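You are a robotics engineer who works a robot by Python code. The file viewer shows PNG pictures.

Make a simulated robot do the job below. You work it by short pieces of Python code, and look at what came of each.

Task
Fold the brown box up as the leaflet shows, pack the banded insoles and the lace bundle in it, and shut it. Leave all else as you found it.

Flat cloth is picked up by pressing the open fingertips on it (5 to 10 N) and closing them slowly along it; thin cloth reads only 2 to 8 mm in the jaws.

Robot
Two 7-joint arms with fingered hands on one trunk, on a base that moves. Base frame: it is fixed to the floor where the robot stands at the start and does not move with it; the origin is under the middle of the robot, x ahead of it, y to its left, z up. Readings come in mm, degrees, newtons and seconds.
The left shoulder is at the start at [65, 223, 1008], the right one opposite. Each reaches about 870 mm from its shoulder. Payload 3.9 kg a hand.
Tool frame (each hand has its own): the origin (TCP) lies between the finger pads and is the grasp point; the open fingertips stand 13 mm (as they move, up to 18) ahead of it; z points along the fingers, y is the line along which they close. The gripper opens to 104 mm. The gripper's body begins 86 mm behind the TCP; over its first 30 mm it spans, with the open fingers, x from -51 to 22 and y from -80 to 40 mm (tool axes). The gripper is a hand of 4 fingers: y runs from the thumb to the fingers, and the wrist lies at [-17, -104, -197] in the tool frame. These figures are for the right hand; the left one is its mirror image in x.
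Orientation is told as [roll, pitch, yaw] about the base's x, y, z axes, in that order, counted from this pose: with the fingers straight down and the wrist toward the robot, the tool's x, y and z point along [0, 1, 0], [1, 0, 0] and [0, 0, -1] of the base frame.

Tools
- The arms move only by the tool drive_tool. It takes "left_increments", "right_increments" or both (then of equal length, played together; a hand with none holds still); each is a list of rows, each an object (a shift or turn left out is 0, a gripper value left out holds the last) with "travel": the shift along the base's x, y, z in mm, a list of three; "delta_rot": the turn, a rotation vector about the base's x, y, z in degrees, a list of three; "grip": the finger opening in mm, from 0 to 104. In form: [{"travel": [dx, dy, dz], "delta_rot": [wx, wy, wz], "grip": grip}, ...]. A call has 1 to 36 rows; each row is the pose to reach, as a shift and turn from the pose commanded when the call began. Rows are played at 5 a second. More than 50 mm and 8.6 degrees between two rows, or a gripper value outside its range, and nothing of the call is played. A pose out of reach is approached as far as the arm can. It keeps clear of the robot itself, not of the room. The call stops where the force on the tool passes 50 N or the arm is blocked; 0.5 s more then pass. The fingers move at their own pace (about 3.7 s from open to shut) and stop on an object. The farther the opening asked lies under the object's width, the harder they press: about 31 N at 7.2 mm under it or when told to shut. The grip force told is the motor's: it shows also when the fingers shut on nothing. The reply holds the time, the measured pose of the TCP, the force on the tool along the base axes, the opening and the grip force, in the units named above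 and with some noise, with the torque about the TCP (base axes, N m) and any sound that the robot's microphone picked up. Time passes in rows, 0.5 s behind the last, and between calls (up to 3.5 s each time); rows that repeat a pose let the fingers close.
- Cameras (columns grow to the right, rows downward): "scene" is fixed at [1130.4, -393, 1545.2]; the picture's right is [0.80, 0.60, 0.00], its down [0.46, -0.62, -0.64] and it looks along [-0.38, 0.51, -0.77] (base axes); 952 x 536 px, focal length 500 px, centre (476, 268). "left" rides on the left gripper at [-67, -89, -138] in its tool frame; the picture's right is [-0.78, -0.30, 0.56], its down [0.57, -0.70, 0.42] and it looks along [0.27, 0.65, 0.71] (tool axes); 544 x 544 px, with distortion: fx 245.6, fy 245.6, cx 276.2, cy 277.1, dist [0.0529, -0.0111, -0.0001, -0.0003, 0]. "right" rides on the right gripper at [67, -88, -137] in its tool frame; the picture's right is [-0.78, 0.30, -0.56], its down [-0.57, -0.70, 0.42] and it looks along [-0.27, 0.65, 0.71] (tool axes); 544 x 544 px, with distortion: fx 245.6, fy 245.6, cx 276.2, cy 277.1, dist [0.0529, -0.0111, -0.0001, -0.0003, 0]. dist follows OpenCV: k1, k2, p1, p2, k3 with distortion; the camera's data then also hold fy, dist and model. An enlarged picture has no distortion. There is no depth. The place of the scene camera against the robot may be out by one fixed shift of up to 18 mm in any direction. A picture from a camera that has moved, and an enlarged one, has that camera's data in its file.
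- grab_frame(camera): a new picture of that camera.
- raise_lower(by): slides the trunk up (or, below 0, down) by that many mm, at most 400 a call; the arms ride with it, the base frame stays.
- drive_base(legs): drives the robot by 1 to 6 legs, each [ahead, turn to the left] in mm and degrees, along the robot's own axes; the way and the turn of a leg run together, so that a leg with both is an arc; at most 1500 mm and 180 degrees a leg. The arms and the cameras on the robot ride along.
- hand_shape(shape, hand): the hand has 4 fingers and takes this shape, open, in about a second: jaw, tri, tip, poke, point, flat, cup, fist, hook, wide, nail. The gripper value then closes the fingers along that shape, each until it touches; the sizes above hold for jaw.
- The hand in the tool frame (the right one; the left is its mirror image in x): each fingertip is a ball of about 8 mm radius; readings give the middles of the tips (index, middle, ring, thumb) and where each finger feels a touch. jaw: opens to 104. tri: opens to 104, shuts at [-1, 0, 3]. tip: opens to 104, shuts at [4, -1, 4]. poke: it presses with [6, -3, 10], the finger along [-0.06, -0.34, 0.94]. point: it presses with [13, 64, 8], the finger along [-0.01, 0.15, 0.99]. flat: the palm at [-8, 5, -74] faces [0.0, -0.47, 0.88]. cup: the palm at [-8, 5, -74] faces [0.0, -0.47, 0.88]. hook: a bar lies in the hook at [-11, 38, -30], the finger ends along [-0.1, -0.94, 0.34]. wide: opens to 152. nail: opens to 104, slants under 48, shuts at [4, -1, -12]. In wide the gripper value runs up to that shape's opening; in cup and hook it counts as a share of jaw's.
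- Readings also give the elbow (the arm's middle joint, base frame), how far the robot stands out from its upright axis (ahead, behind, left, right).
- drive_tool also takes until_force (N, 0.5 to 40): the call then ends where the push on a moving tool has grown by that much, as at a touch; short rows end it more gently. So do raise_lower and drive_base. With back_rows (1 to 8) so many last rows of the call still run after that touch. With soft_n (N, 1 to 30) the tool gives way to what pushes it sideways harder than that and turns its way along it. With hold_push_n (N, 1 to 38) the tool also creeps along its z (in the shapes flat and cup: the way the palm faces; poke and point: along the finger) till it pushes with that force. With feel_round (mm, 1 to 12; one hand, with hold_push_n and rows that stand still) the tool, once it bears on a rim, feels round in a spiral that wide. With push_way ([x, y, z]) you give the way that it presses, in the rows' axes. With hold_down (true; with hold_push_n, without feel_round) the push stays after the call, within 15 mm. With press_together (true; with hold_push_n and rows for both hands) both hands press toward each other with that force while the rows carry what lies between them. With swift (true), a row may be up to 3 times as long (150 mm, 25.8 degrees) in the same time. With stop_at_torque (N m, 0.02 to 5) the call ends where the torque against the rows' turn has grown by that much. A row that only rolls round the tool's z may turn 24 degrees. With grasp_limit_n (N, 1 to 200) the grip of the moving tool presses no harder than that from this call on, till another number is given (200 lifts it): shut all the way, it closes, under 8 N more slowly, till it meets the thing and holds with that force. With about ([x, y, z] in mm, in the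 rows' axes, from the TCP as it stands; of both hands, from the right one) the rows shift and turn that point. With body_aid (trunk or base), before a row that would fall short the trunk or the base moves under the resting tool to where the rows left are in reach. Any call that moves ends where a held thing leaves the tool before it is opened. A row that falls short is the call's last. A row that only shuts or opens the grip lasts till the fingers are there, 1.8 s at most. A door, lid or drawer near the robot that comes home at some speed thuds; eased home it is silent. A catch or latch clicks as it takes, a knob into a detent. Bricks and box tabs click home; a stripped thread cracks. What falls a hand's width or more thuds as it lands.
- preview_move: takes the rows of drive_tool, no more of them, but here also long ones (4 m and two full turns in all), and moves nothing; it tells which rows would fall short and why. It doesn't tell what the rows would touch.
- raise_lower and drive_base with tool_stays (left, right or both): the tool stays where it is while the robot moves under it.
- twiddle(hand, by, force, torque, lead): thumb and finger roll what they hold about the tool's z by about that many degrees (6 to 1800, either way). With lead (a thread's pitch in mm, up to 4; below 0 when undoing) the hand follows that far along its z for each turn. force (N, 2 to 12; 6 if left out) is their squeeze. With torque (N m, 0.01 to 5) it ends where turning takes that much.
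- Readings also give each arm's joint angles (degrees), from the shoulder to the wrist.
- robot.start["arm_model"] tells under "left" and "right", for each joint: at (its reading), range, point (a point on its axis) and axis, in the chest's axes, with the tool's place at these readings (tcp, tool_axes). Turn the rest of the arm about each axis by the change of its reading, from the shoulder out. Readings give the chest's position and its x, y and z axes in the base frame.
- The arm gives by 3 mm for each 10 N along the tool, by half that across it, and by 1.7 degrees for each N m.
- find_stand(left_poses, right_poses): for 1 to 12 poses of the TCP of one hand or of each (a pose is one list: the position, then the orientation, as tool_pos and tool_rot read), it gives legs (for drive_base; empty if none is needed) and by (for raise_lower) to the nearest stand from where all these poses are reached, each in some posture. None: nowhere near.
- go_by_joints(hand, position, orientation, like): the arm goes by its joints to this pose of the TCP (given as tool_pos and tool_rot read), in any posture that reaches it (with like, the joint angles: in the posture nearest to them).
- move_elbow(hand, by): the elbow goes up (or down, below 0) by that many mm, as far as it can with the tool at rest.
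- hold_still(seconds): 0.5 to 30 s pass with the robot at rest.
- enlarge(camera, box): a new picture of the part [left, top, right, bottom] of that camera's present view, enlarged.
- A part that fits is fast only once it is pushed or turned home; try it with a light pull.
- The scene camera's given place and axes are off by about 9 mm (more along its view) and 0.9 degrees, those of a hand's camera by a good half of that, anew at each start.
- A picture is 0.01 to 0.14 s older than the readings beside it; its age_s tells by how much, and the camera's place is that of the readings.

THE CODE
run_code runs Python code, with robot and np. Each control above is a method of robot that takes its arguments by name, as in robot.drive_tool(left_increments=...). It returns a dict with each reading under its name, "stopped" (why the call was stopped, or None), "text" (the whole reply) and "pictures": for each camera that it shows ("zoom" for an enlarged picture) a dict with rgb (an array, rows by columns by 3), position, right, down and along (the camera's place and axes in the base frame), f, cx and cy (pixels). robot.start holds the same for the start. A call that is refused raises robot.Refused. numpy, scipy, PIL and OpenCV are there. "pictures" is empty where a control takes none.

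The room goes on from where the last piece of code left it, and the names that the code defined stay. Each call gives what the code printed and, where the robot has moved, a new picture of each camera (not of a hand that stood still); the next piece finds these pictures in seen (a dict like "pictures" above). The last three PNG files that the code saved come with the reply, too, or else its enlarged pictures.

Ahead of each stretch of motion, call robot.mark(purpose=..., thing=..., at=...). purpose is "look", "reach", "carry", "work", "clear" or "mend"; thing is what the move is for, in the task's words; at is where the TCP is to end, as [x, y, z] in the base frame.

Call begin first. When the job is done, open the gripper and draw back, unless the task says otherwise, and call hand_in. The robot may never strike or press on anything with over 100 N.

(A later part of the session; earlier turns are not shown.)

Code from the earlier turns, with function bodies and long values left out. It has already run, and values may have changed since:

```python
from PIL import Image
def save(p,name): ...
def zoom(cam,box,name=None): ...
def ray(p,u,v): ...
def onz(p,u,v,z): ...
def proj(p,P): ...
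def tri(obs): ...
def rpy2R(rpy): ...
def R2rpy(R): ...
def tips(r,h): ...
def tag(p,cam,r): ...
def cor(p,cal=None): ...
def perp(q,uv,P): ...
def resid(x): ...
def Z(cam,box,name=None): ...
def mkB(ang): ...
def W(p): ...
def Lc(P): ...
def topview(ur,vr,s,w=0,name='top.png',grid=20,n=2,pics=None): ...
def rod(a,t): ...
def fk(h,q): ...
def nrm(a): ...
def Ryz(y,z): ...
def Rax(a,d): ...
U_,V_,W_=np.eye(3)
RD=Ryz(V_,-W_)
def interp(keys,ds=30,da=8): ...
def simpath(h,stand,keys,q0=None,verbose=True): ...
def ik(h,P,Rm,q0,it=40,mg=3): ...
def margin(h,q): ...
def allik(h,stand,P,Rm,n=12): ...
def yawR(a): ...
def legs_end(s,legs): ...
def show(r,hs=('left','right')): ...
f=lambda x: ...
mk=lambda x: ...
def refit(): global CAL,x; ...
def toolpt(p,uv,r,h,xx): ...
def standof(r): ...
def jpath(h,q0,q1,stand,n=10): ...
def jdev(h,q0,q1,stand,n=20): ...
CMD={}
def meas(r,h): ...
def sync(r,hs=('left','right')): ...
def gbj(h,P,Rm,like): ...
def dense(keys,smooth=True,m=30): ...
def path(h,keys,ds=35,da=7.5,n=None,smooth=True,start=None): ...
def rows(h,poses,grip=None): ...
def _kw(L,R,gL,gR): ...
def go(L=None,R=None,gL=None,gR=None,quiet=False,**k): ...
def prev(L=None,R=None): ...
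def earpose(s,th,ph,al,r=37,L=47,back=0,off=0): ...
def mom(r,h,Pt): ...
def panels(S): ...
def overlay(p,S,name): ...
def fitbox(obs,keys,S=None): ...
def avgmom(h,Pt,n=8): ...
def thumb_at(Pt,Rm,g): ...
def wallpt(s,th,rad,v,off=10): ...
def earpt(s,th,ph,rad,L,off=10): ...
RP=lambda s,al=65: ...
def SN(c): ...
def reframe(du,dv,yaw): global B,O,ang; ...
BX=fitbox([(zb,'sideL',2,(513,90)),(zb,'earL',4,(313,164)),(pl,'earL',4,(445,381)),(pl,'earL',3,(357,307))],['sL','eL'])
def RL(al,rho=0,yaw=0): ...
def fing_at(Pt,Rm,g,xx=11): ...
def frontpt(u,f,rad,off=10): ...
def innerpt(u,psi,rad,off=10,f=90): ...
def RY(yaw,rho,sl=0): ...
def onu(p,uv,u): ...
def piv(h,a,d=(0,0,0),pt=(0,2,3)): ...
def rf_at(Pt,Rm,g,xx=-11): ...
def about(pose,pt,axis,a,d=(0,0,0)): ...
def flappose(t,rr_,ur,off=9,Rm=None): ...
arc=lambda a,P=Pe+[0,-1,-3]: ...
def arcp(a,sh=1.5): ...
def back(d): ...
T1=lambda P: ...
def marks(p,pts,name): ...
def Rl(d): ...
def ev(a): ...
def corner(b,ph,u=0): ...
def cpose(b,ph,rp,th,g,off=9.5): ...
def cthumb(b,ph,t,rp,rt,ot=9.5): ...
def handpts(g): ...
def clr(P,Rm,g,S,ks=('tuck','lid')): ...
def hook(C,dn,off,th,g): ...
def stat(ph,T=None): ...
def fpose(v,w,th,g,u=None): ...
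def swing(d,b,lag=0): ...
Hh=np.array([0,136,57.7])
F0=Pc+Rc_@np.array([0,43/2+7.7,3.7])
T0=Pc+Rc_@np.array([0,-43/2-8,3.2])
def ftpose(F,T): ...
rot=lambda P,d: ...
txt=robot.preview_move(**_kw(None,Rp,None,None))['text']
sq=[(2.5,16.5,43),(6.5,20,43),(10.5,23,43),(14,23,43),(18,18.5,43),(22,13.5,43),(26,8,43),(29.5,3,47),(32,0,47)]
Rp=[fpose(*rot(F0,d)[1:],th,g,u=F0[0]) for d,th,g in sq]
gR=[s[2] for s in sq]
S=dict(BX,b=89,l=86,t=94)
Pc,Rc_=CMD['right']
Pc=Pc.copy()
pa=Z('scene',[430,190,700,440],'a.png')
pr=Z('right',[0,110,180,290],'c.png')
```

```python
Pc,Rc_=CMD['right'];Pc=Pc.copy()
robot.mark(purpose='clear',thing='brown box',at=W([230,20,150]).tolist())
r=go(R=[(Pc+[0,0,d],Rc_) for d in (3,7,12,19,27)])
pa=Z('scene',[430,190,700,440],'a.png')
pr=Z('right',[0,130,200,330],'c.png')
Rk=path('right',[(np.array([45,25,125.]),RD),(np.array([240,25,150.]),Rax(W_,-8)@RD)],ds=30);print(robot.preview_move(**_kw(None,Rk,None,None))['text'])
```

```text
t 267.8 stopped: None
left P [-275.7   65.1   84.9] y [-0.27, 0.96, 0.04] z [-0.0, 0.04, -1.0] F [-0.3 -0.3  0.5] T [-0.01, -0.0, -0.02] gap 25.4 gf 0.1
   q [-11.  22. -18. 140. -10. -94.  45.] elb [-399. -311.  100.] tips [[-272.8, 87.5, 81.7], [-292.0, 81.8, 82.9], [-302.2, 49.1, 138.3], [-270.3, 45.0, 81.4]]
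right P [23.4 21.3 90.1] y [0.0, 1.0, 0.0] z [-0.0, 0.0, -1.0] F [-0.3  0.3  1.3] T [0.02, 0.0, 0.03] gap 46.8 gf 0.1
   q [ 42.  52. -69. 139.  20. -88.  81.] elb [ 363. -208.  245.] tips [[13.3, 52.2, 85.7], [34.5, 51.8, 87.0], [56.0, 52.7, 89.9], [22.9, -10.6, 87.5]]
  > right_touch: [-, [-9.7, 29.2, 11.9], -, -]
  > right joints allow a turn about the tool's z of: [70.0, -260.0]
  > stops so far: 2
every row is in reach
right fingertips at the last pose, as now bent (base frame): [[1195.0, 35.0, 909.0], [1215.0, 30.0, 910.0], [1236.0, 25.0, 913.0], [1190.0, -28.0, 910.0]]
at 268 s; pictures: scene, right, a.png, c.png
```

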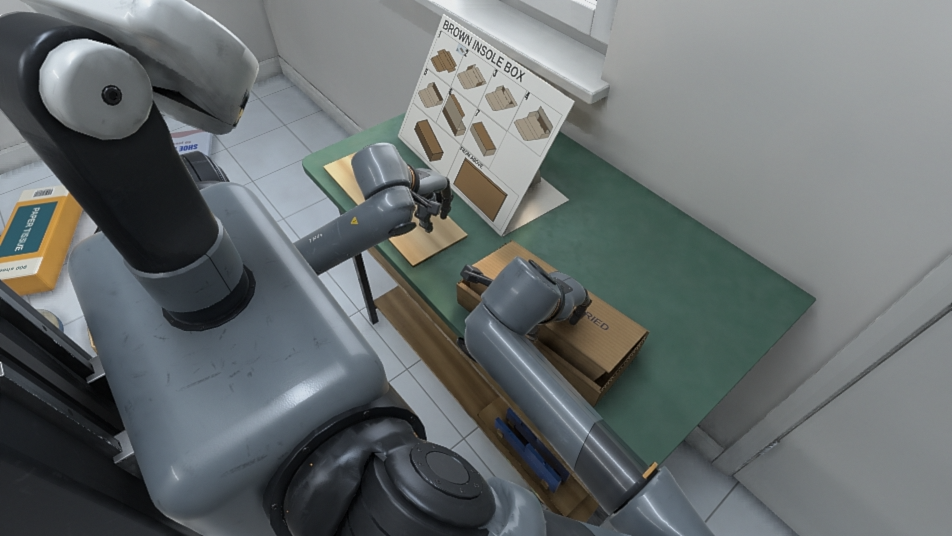

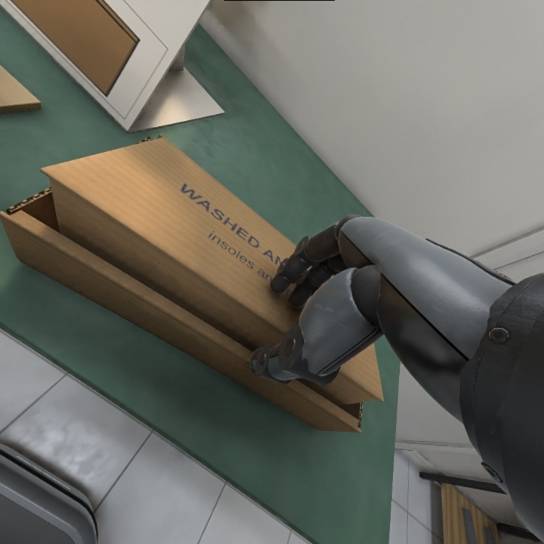

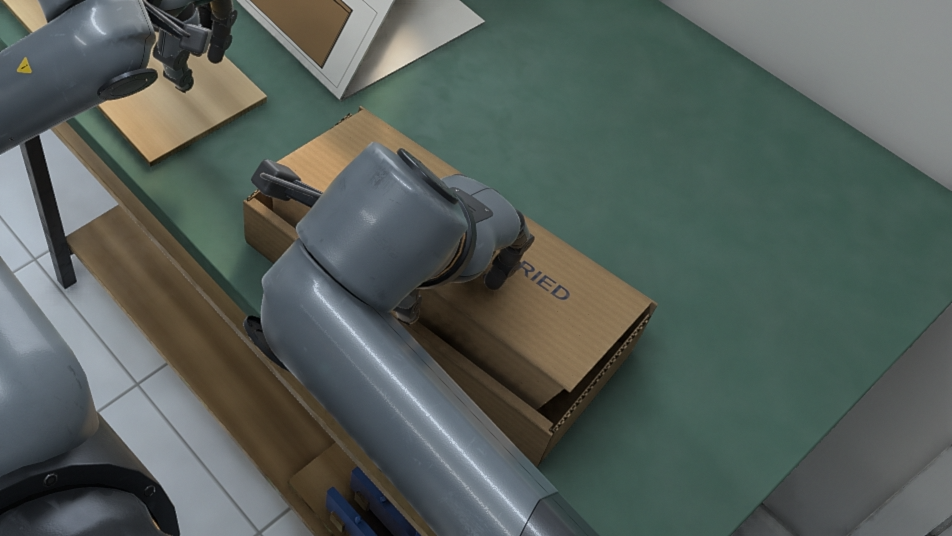

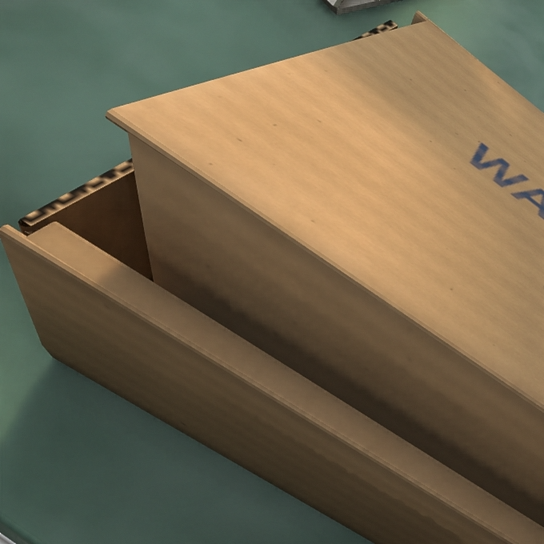

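```python
print(r['text'])
pr=SN('right');pz=Z('right',[0,130,200,330]);ps=Z('scene',[560,320,660,415])
S=fitbox([(pa,'lid',2,(569,392)),(pa,'back',2,(657,304)),(pa,'back',3,(361,107)),(pa,'front',1,(537,467)),(pa,'front',2,(551,436)),(pa,'front',3,(244,202)),
 (pz,'lid',3,(106,113)),(pz,'back',3,(418,14)),(pz,'front',3,(2,227)),(pz,'front',0,(50,355)),(pr,'lid',2,(383,401)),(pr,'front',2,(361,431))],['du','dv','yaw','b','l'],dict(BX,b=80,l=84,t=90))
overlay(ps,S,'a.png');overlay(pz,S,'c.png');save(ps,'b.png');print(np.round(panels(S)['tuck']))
```

```text
clock: 267.8
left_tool_pos: [689.7, 95.6, 847.9]
left_tool_rot: [-0.3, -2.1, 99.7]
left_ft_force: [-0.3, -0.3, 0.5]
left_ft_torque: [-0.01, 0.0, -0.02]
left_finger_gap: 25.4
left_grasp_force: 0.1
left_shape: tri
left_fingertips: [[-8.8, 20.6, 4.0], [11.2, 20.3, 2.7], [29.5, -6.4, -53.8], [0.2, -21.0, 2.7]]
left_joint angles: [-11.2, 22.5, -17.7, 140.2, -10.1, -94.5, 45.1]
left_elbow: [528.9, -265.9, 862.7]
right_tool_pos: [982.8, 21.4, 853.1]
right_tool_rot: [0.1, 0.0, 84.1]
right_ft_force: [-0.3, 0.3, 1.3]
right_ft_torque: [0.02, 0.0, 0.03]
right_finger_gap: 46.8
right_grasp_force: 0.1
right_shape: jaw
right_fingertips: [[10.1, 30.9, 4.4], [-11.1, 30.5, 3.1], [-32.5, 31.4, 0.1], [0.5, -31.9, 2.6]]
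right_touch: [-, [-9.7, 29.2, 11.9], -, -]
right_joint angles: [42.0, 52.0, -69.0, 139.0, 19.6, -87.8, 80.7]
right_elbow: [1297.6, -241.6, 1008.1]
right joints allow a turn about the tool's z of: [70.0, -260.0]
trunk travel left (down, up): [-586.0, 354.0]
robot x, y, heading: [833.4, -383.7, 75.2]
stands out: [503.0, 244.0, 393.0, 476.0]
chest position: [833.0, -387.5, 1133.4]
chest axes: [[0.2572, 0.9664, 0.0], [-0.9664, 0.2572, 0.0], [0.0, 0.0, 1.0]]
stops so far: 2
{'du': 1.3, 'dv': 0.1, 'yaw': -0.2, 'b': 80.6, 'l': 87.4} res [ 3.5  1.8  1.5  2.5 -0.9  1.5  1.6  3.7  3.7  0.4  1.1  0.2  0.6  0.7 -0.7 -4.4 -1.1 -2.4 -1.5 -1.6  2.8  1.1  3.9  1.3]
[[-141.   21.   84.]
 [ 143.   20.   84.]
 [ 130.    9.   34.]
 [  23.    9.   29.]
 [  21.    8.   26.]
 [ -19.    8.   26.]
 [ -20.    9.   29.]
 [-127.   10.   34.]]
at 268 s; pictures: a.png, c.png, b.png
```

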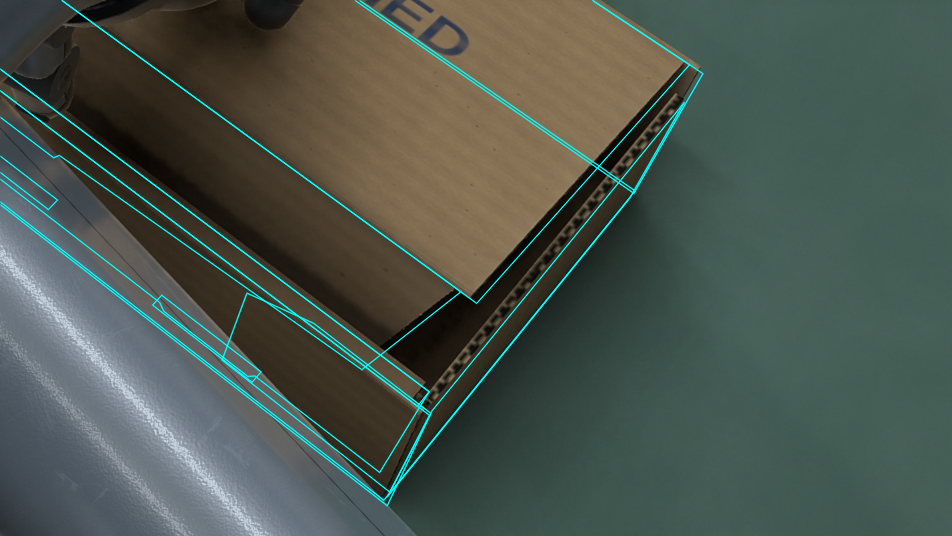

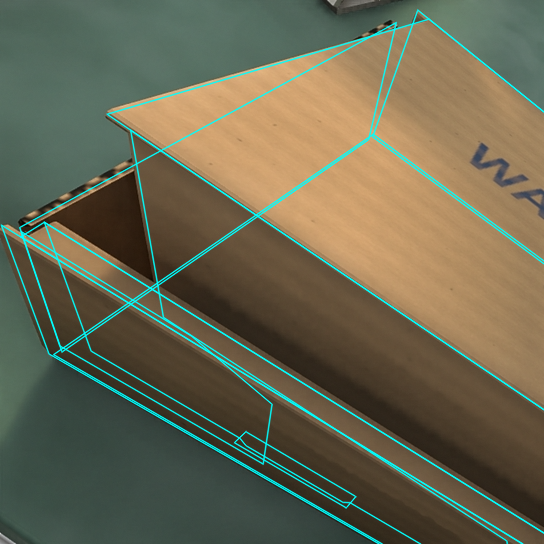

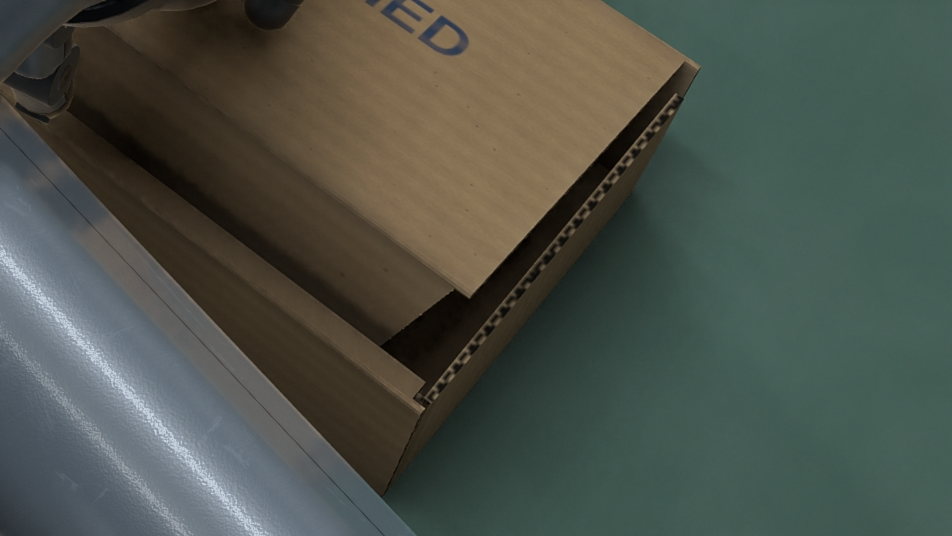

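```python
sync(r,('right',));Pc=CMD['right'][0].copy();CMD['right']=(Pc,RD);print(Pc)
robot.mark(purpose='mend',thing='lid of the brown box',at=W(Pc+[0,-10,-23]).tolist())
Rp=[(Pc+[0,a,b],Rax(U_,c)@RD) for a,b,c in[(-2,-3,-0.5),(-5,-8,-1.5),(-8,-13,-2.5),(-9.5,-16,-3),(-10,-18,-3)]]
r=go(R=Rp,until_force=8,quiet=True);show(r,('right',))
pz=Z('right',[0,130,200,330],'a.png')
for k in range(4):
    r=go(R=[(CMD['right'][0]+[0,0,-1.5],CMD['right'][1])],quiet=True);show(r,('right',))
    if 'click' in r['text']: break
pz=Z('right',[0,130,200,330],'b.png');ps=Z('scene',[560,320,660,415],'c.png')
```

```text
[23.4 21.3 90.1]
t 269.3 stopped: None
right P [23.4 11.8 73.1] y [-0.0, 1.0, -0.05] z [0.0, -0.05, -1.0] F [ 0.1 -0.8  1.5] T [0.04, -0.01, 0.01] gap 46.4 gf 0.0
   q [ 42.  52. -70. 138.  21. -87.  81.] elb [ 366. -207.  242.] tips [[13.2, 42.5, 67.2], [34.3, 42.2, 67.6], [55.8, 43.3, 71.5], [23.0, -20.2, 72.0]]
  > right_touch: [-, [-11.2, 30.1, 12.6], -, -]
  > right joints allow a turn about the tool's z of: [80.0, -260.0]
  > heard: click
  > stops so far: 2
t 269.9 stopped: None
right P [21.6 13.5 70.6] y [-0.0, 1.0, -0.05] z [0.0, -0.05, -1.0] F [-1.1  0.6  3.3] T [0.08, -0.02, 0.02] gap 46.5 gf 0.1
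   q [ 42.  52. -71. 138.  21. -87.  81.] elb [ 361. -208.  239.] tips [[11.4, 44.1, 64.8], [32.5, 43.9, 65.1], [54.0, 44.9, 69.1], [21.2, -18.5, 69.4]]
  > right_touch: [-, [-11.1, 29.2, 12.6], -, -]
  > right joints allow a turn about the tool's z of: [80.0, -260.0]
  > stops so far: 2
t 270.2 stopped: None
right P [21.6 13.6 70.4] y [-0.0, 1.0, -0.05] z [0.0, -0.05, -1.0] F [ 1.  -0.6  5.2] T [0.14, -0.04, -0.01] gap 46.5 gf 0.1
   q [ 41.  52. -71. 138.  20. -87.  81.] elb [ 361. -208.  239.] tips [[11.5, 44.2, 64.6], [32.6, 44.0, 64.9], [54.1, 45.0, 68.9], [21.2, -18.4, 69.2]]
  > right_touch: [[14.5, 31.9, 12.3], [-11.1, 29.1, 12.5], -, -]
  > right joints allow a turn about the tool's z of: [80.0, -260.0]
  > stops so far: 2
t 270.9 stopped: None
right P [21.6 13.4 70.5] y [-0.0, 1.0, -0.04] z [-0.0, -0.04, -1.0] F [0.  0.  9.4] T [0.25, 0.14, -0.02] gap 45.9 gf 0.1
   q [ 41.  52. -71. 138.  20. -87.  81.] elb [ 363. -212.  243.] tips [[11.5, 44.1, 65.0], [32.6, 43.8, 65.2], [54.1, 44.8, 69.1], [21.2, -18.6, 69.1]]
  > right_touch: [[13.5, 31.8, 14.2], [-13.1, 30.9, 12.6], -, -]
  > right joints allow a turn about the tool's z of: [80.0, -260.0]
  > stops so far: 2
t 271.5 stopped: None
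right P [22.3 13.1 71. ] y [-0.0, 1.0, -0.03] z [-0.0, -0.03, -1.0] F [-0.9 -0.5 11.4] T [0.33, 0.04, -0.01] gap 46.4 gf 0.2
   q [ 41.  52. -71. 138.  19. -86.  81.] elb [ 364. -211.  238.] tips [[12.1, 43.8, 65.6], [32.1, 45.0, 66.3], [54.7, 44.6, 69.7], [21.8, -18.8, 69.5]]
  > right_touch: [[12.6, 31.9, 12.6], [-12.8, 30.1, 13.4], -, -]
  > right joints allow a turn about the tool's z of: [80.0, -260.0]
  > stops so far: 2
at 272 s; pictures: scene, right, a.png, b.png, c.png
```

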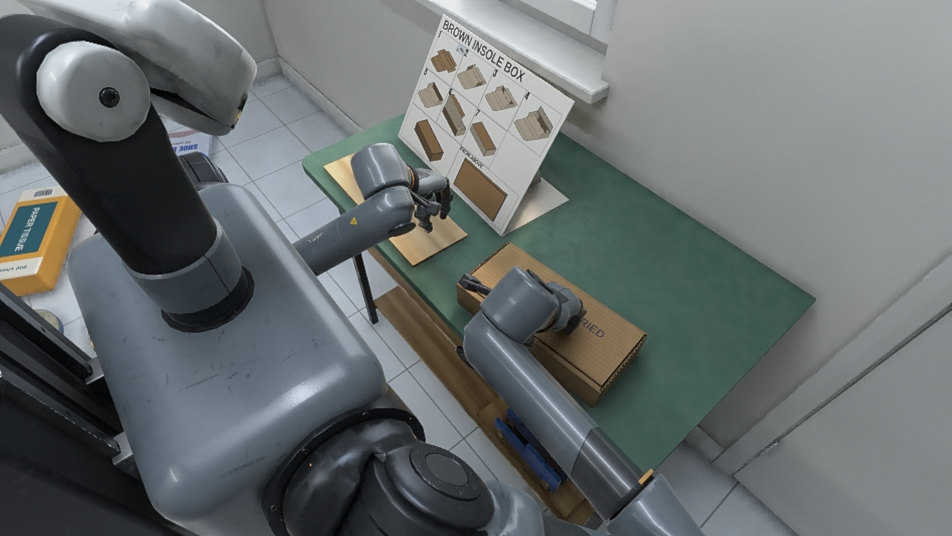

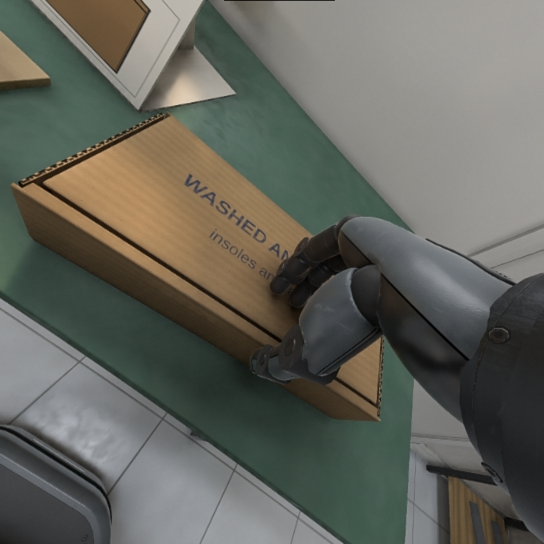

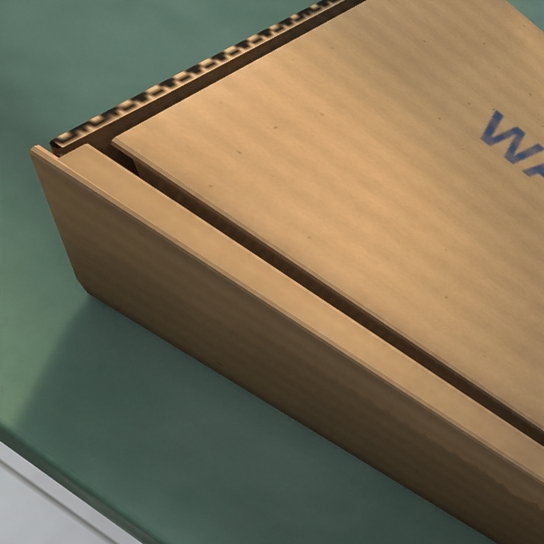

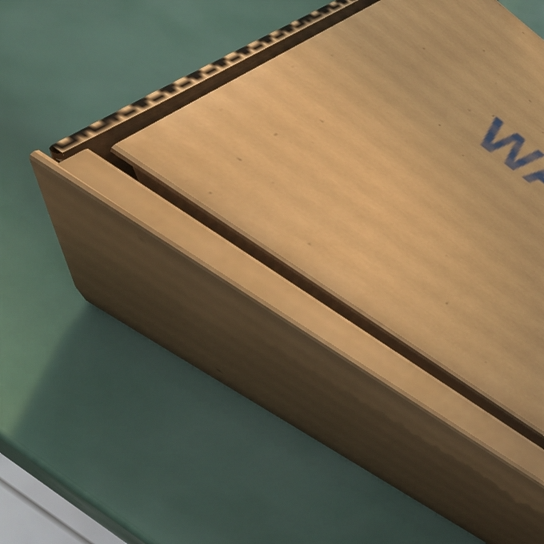

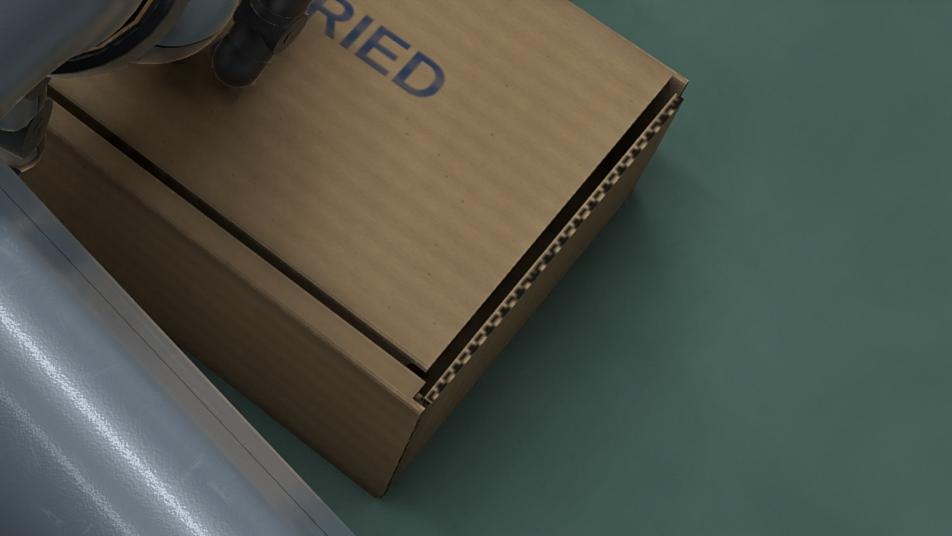

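```python
Pc,Rc_=CMD['right'];Pc=Pc.copy();print(Pc)
Rp=[(Pc+[0,a,b],Rax(U_,c)@Rc_) for a,b,c in[(-1.5,-1,-0.2),(-3,-3,-0.5),(-4,-5,-0.8),(-4,-7,-1),(-4,-9,-1.2)]]
r=go(R=Rp+[Rp[-1]]*6,quiet=True);show(r,('right',))
pz=Z('right',[0,130,200,330],'b.png');ps=Z('scene',[560,320,660,415],'c.png')
```

```text
[23.4 11.3 66.1]
t 274.2 stopped: None
right P [22.1 12.8 71. ] y [0.0, 1.0, -0.03] z [-0.01, -0.03, -1.0] F [ 3.   2.8 25.9] T [0.88, 0.01, -0.01] gap 45.8 gf 0.0
   q [ 41.  52. -71. 138.  18. -86.  82.] elb [ 364. -214.  238.] tips [[12.4, 43.5, 66.2], [32.0, 44.7, 66.4], [54.7, 44.1, 69.7], [21.5, -19.2, 69.3]]
  > left_mean force: [-0.09, -0.01, 0.11]
  > right_mean force: [2.96, 2.32, 25.62]
  > right_touch: [[13.3, 31.9, 12.0], [-12.7, 30.4, 12.9], -, -]
  > right joints allow a turn about the tool's z of: [80.0, -260.0]
  > stops so far: 2
at 274 s; pictures: scene, b.png, c.png
```

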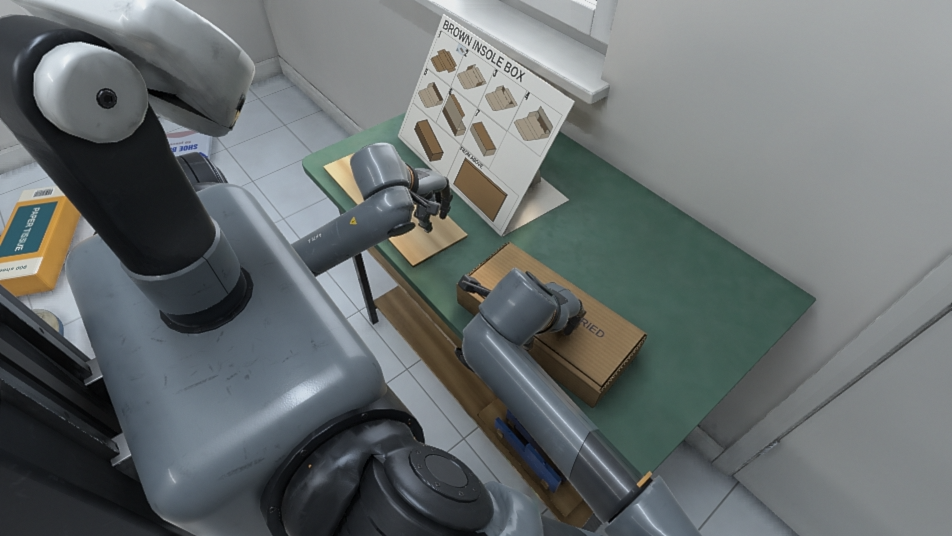

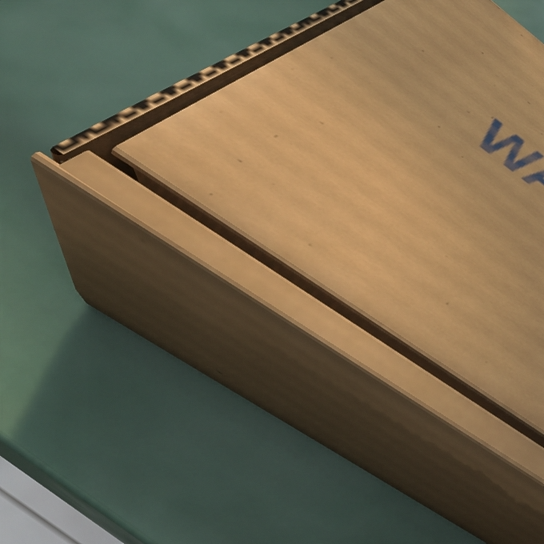

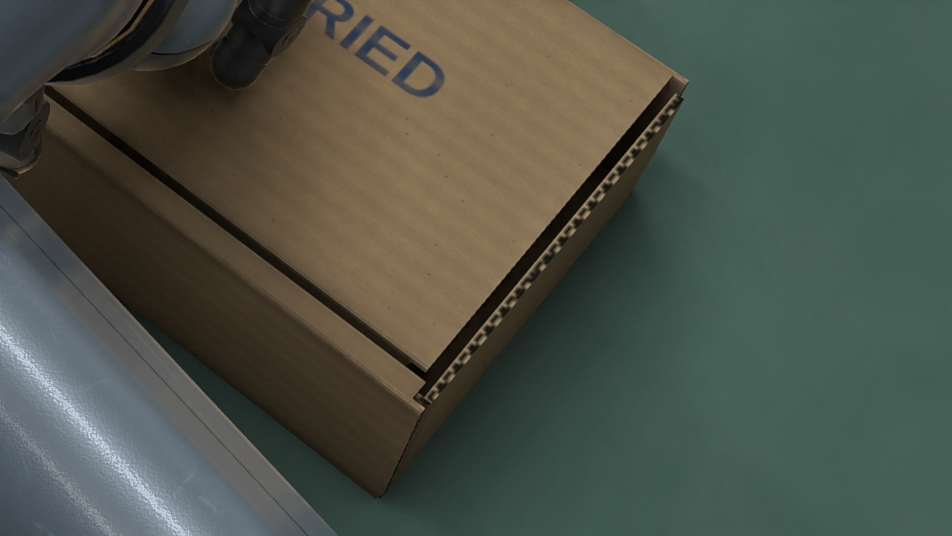

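```python
Pc,Rc_=CMD['right'];Pc=Pc.copy()
Rp=[(Pc+[0,0,b],Rax(U_,c)@Rc_) for b,c in[(3,0.3),(6,0.6),(9,0.9),(11,1.2),(13,1.2),(14,1.2),(15,1.2),(16,1.2),(17,1.2),(18,1.2)]]
r=go(R=Rp+[Rp[-1]]*7,quiet=True);show(r,('right',))
pz=Z('right',[0,130,200,330],'b.png');ps=Z('scene',[560,320,660,415],'c.png')
```

```text
t 277.7 stopped: None
right P [21.3  9.8 75. ] y [-0.0, 1.0, -0.06] z [0.0, -0.06, -1.0] F [ 0.2 -0.1 -0.5] T [-0.04, 0.03, -0.02] gap 46.1 gf 0.0
   q [ 41.  52. -70. 139.  21. -88.  81.] elb [ 364. -210.  239.] tips [[11.2, 41.6, 69.9], [32.5, 40.7, 69.4], [53.8, 41.2, 73.1], [20.8, -22.2, 74.2]]
  > left_mean force: [0.12, 0.13, 0.21]
  > right_mean force: [-0.17, 0.17, 0.02]
  > right joints allow a turn about the tool's z of: [80.0, -260.0]
  > stops so far: 2
at 278 s; pictures: scene, right, b.png, c.png
```

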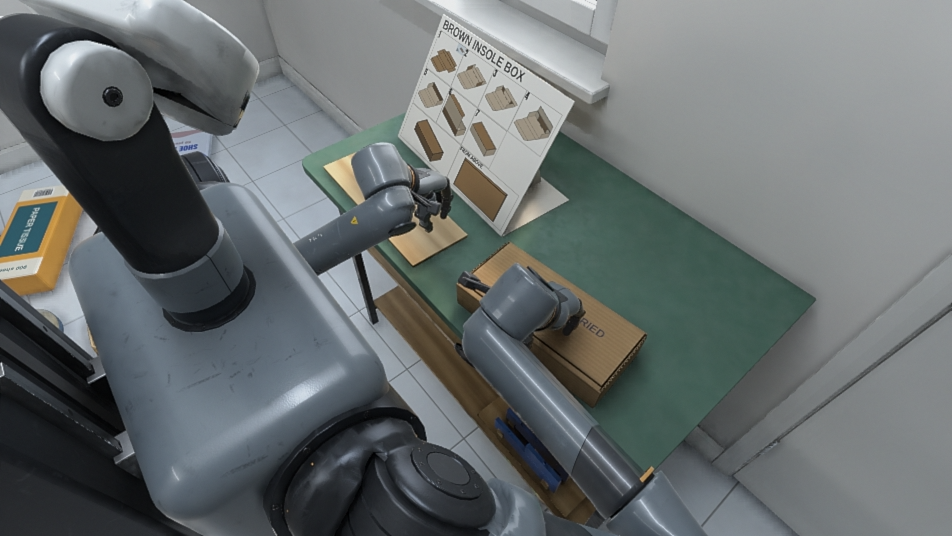

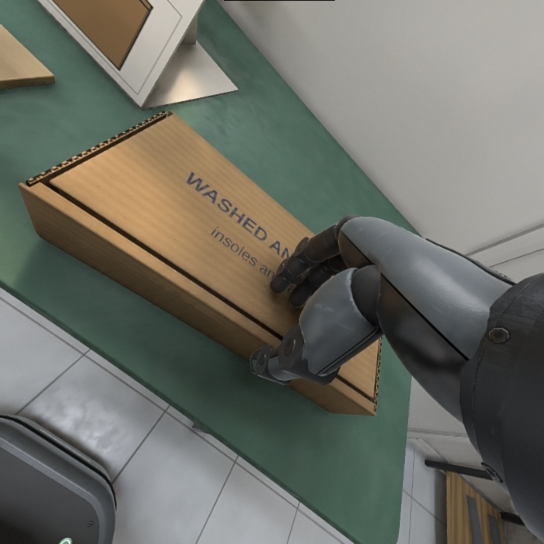

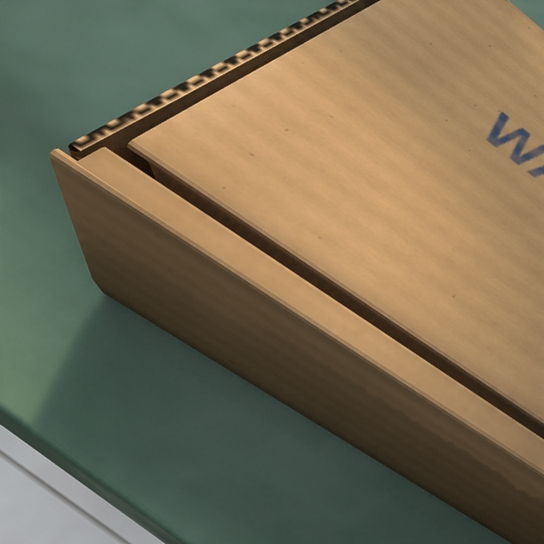

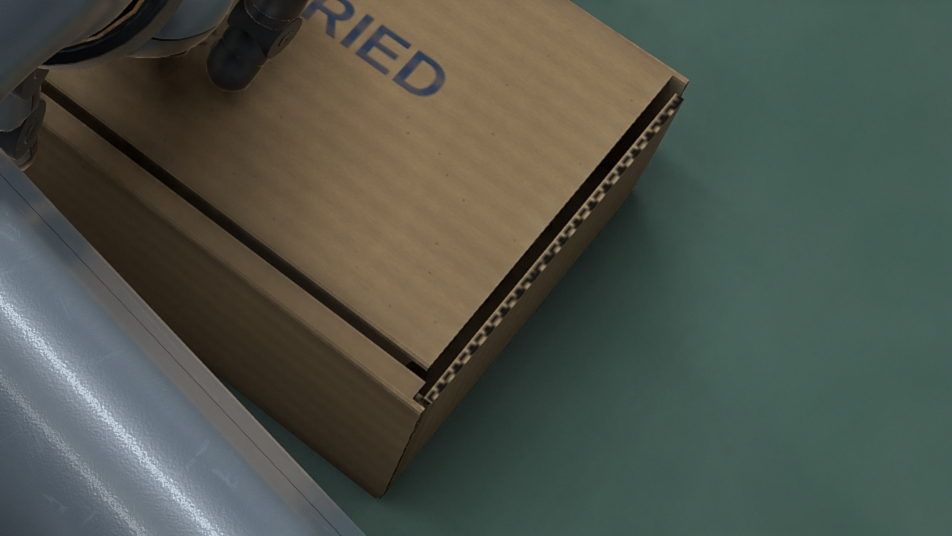

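```python
pz0=Z('right',[10,150,100,240],'a.png')
r=robot.hold_still(seconds=10);show(r,('right',))
pz1=Z('right',[10,150,100,240],'b.png');ps1=Z('scene',[560,320,660,415],'c.png')
```

```text
t 287.7 stopped: None
right P [21.3  9.8 74.9] y [-0.0, 1.0, -0.06] z [0.0, -0.06, -1.0] F [-1.   0.1  0.4] T [-0.02, -0.01, 0.0] gap 46.1 gf 0.0
   q [ 41.  52. -70. 139.  21. -88.  81.] elb [ 364. -210.  239.] tips [[11.2, 41.6, 69.8], [32.5, 40.7, 69.3], [53.8, 41.2, 73.0], [20.8, -22.2, 74.1]]
  > left_mean force: [-0.05, 0.01, -0.01]
  > right_mean force: [-0.06, 0.05, -0.07]
  > stops so far: 2
at 288 s; pictures: scene, a.png, b.png, c.png
```

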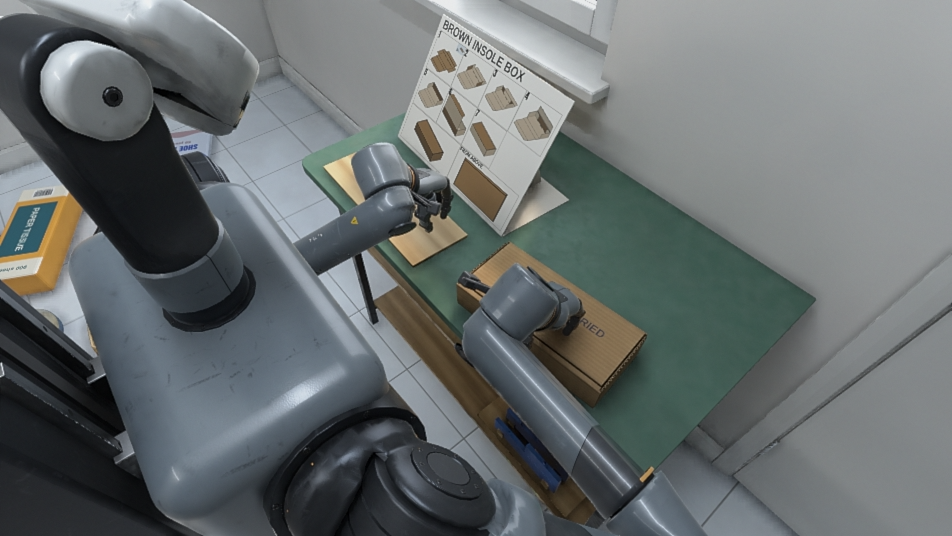

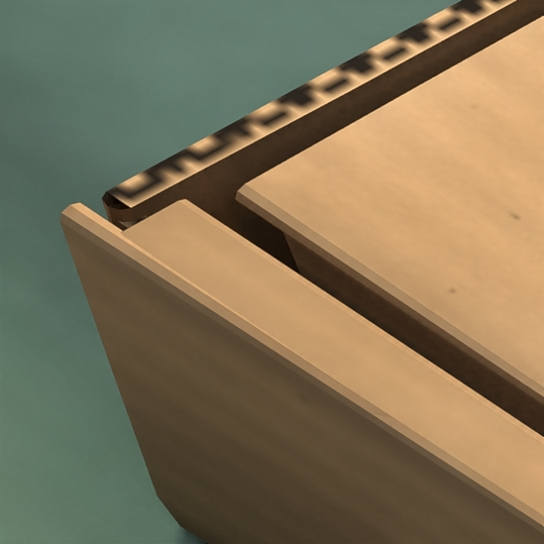

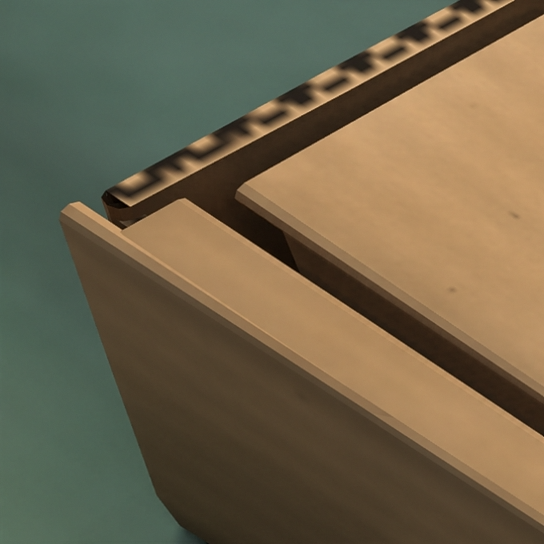

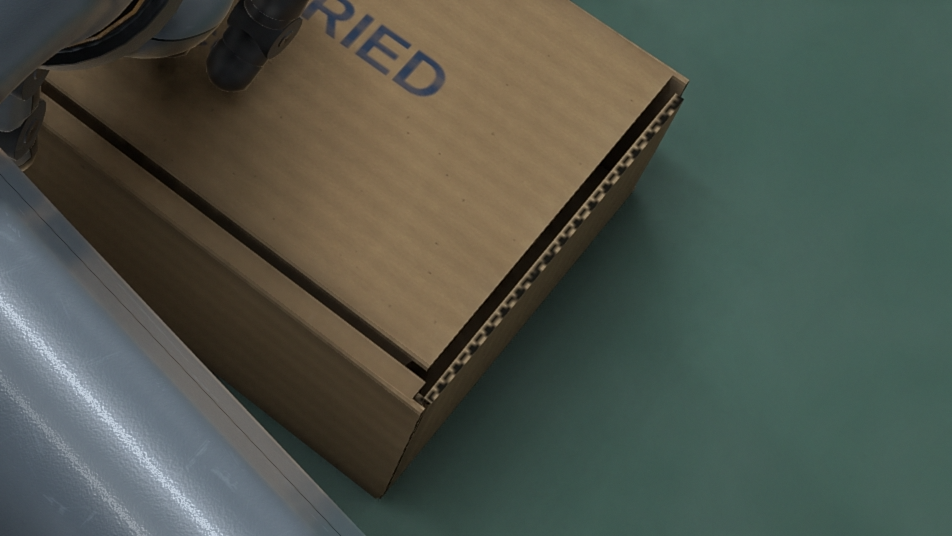

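```python
Pc,Rc_=CMD['right'];Pc=Pc.copy()
Rk=path('right',[(Pc+[8,6,45],RD),(np.array([90,25,140.]),RD),(np.array([290,30,150.]),Rax(W_,-8)@RD)],ds=28)
Lk=path('left',[(np.array([-340,90,110.]),Rax(W_,8)@RD)],n=len(Rk))
txt=robot.preview_move(**_kw(Lk,Rk,None,None))['text'];print(len(Rk),txt)
if 'every row is in reach' in txt:
    robot.mark(purpose='clear',thing='brown box',at=W(Rk[-1][0]).tolist())
    n=len(Rk)
    r=go(L=Lk,R=Rk,gL=list(np.linspace(30,90,n)),gR=[47]+list(np.linspace(51,100,n-1)))
    pa=Z('scene',[430,190,700,440],'a.png');ps2=Z('scene',[560,320,660,415],'b.png');pg=Z('scene',[290,0,620,290],'c.png')
```

```text
13 every row is in reach
left fingertips at the last pose, as now bent (base frame): [[636.0, 146.0, 869.0], [616.0, 146.0, 870.0], [598.0, 118.0, 927.0], [629.0, 105.0, 870.0]]
right fingertips at the last pose, as now bent (base frame): [[1246.0, 36.0, 909.0], [1266.0, 31.0, 909.0], [1287.0, 26.0, 913.0], [1241.0, -27.0, 910.0]]
t 290.8 stopped: None
left P [-340.4   88.3  108.4] y [-0.14, 0.99, 0.0] z [-0.0, 0.0, -1.0] F [-0.1  0.2 -0.5] T [-0.02, -0.02, 0.0] gap 89.7 gf 0.1
   q [ -9.  26.   0. 140.  10. -94.  31.] elb [-422. -293.  107.] tips [[-336.5, 142.1, 104.1], [-358.5, 139.0, 104.3], [-368.7, 77.6, 162.2], [-333.2, 35.5, 105.2]]
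right P [290.7  30.4 149.6] y [0.14, 0.99, -0.01] z [-0.0, -0.01, -1.0] F [-0.2  0.3 -0.8] T [0.0, 0.0, 0.03] gap 99.6 gf 0.1
   q [ -2.  56.  -1. 137.  41. -83.  38.] elb [ 391. -380.  209.] tips [[287.3, 85.0, 144.1], [309.9, 85.7, 145.2], [333.4, 82.0, 148.2], [282.3, -27.9, 147.8]]
  > left joints allow a turn about the tool's z of: [240.0, -60.0]
  > right joints allow a turn about the tool's z of: [50.0, -220.0]
  > stops so far: 2
at 291 s; pictures: scene, right, left, a.png, b.png, c.png
```

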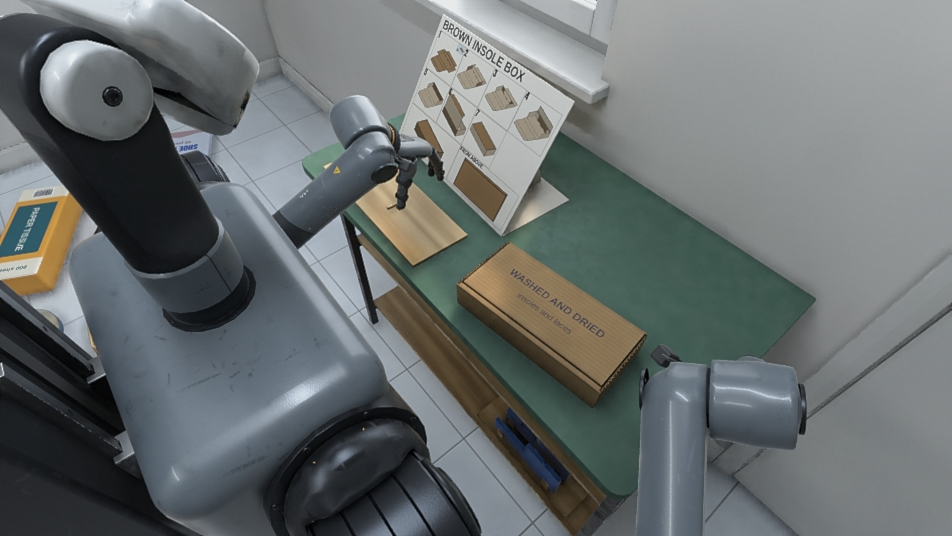

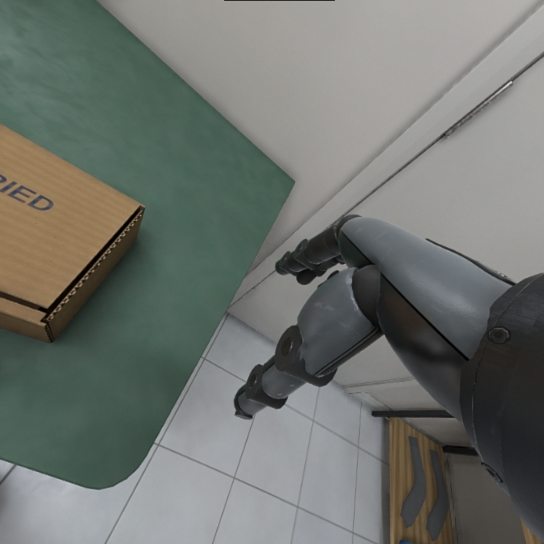

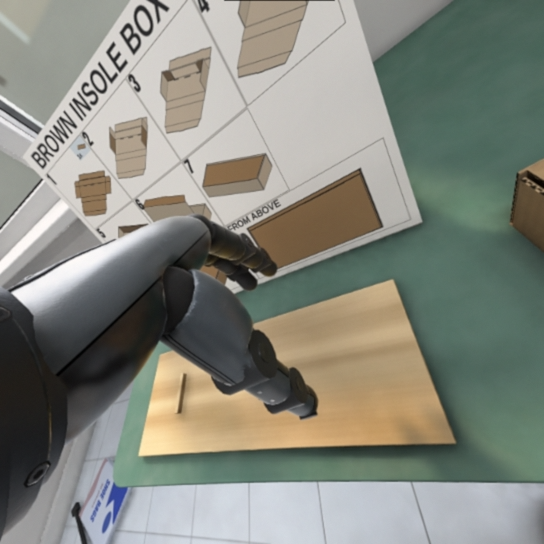

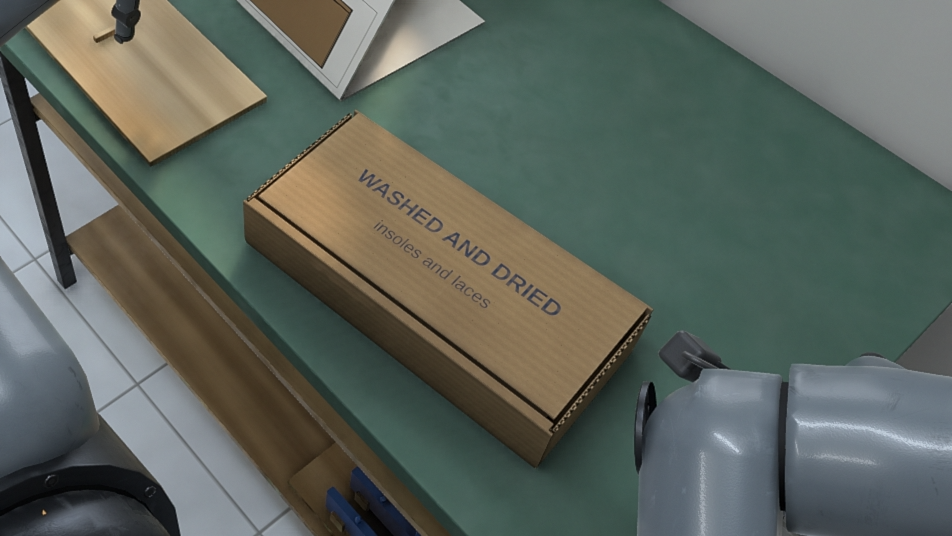

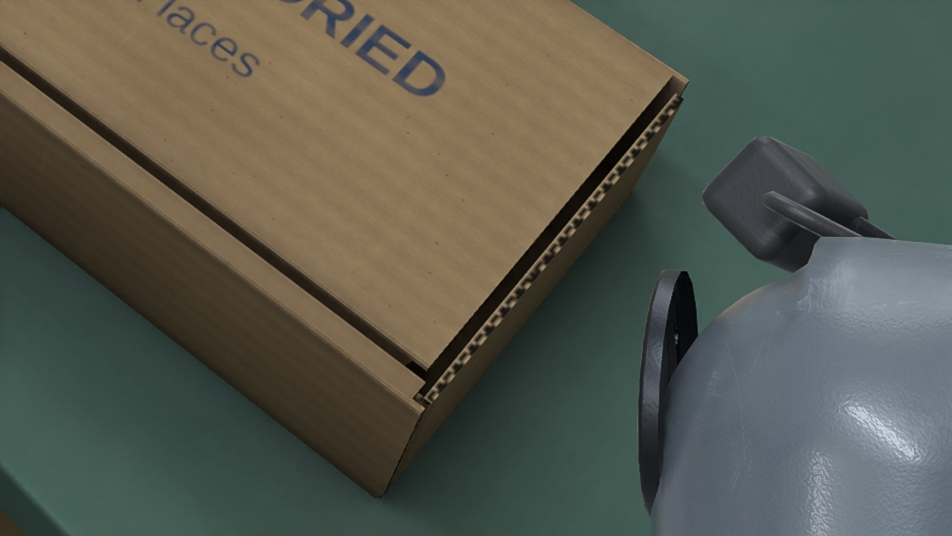

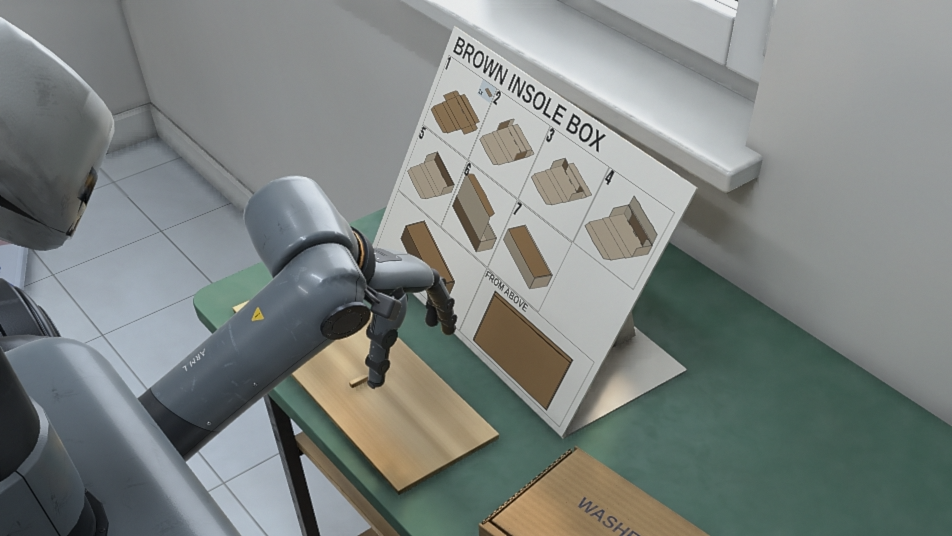

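```python
pn=SN('scene');Image.fromarray(np.vstack([robot.start['pictures']['scene']['rgb'],pn['rgb']])).save('a.png')
pz=Z('right',[0,190,170,360],'b.png');pr=SN('right')
for n_,a_,b_ in[('lid front right',(429,369),(46,308)),('front wall right',(421,408),(46,325)),('back wall right',(688,81),(145,207))]:
    P,e=tri([(cor(ps2),*a_),(cor(pr),*b_)]);print(n_,np.round(Lc(P),1),np.round(e,1))
```

```text
lid front right [148.1   6.   62.8] [0.9 0.9]
front wall right [153.3  -3.5  59.3] [1.8 1.8]
back wall right [149.2 151.5  38.8] [1. 1.]
at 291 s; pictures: a.png, b.png
```

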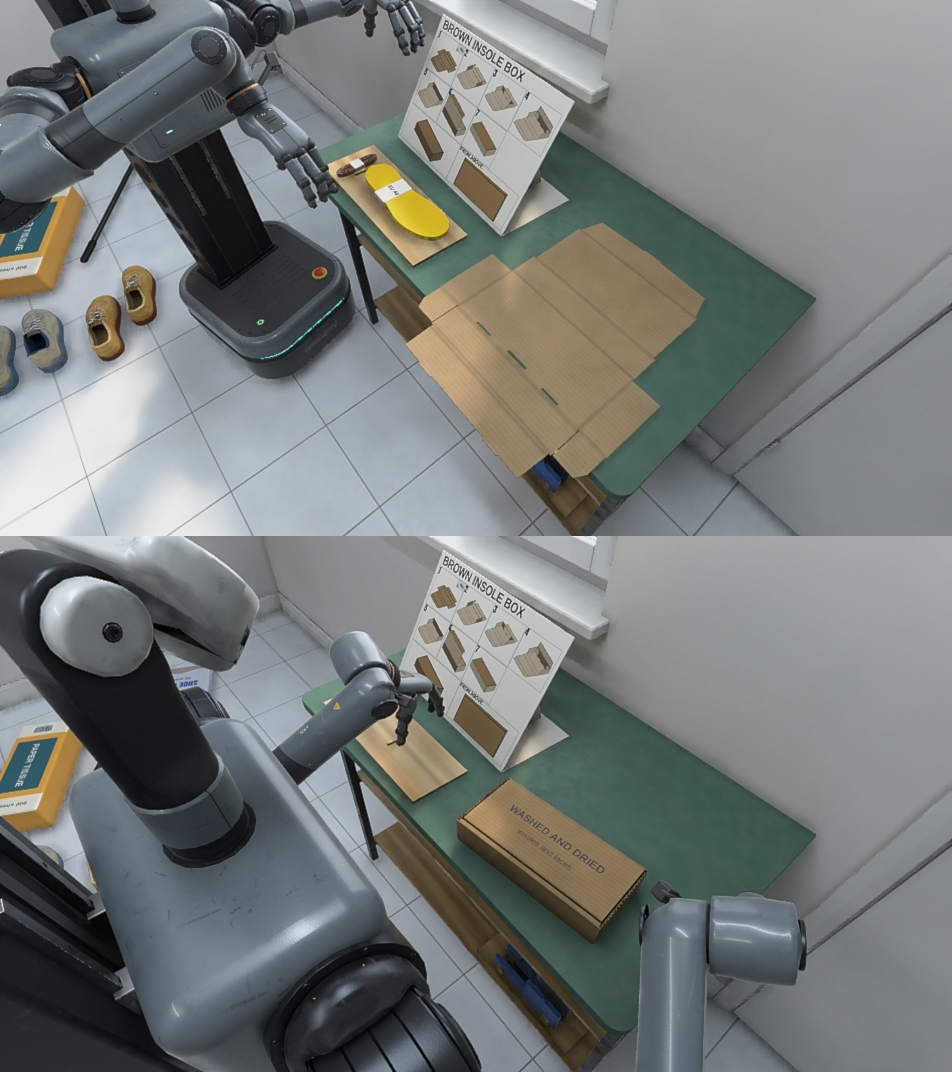

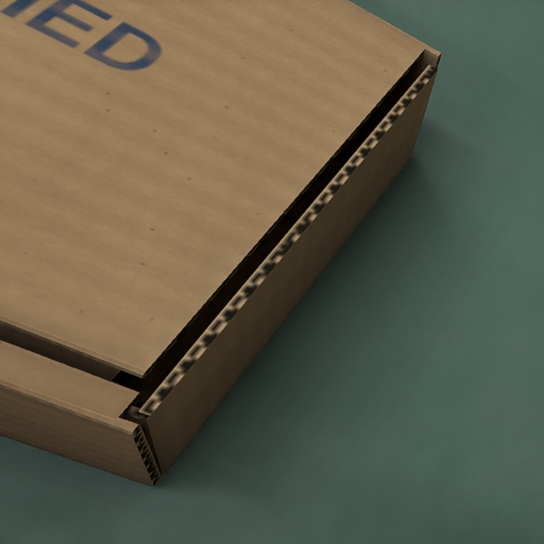

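```python
a=robot.start['pictures']['scene']['rgb'][170:400,0:170];b=pn['rgb'][170:400,0:170]
Image.fromarray(np.hstack([a,b])).resize((1190,805),Image.LANCZOS).save('a.png')
```

```text
at 291 s; pictures: a.png
```

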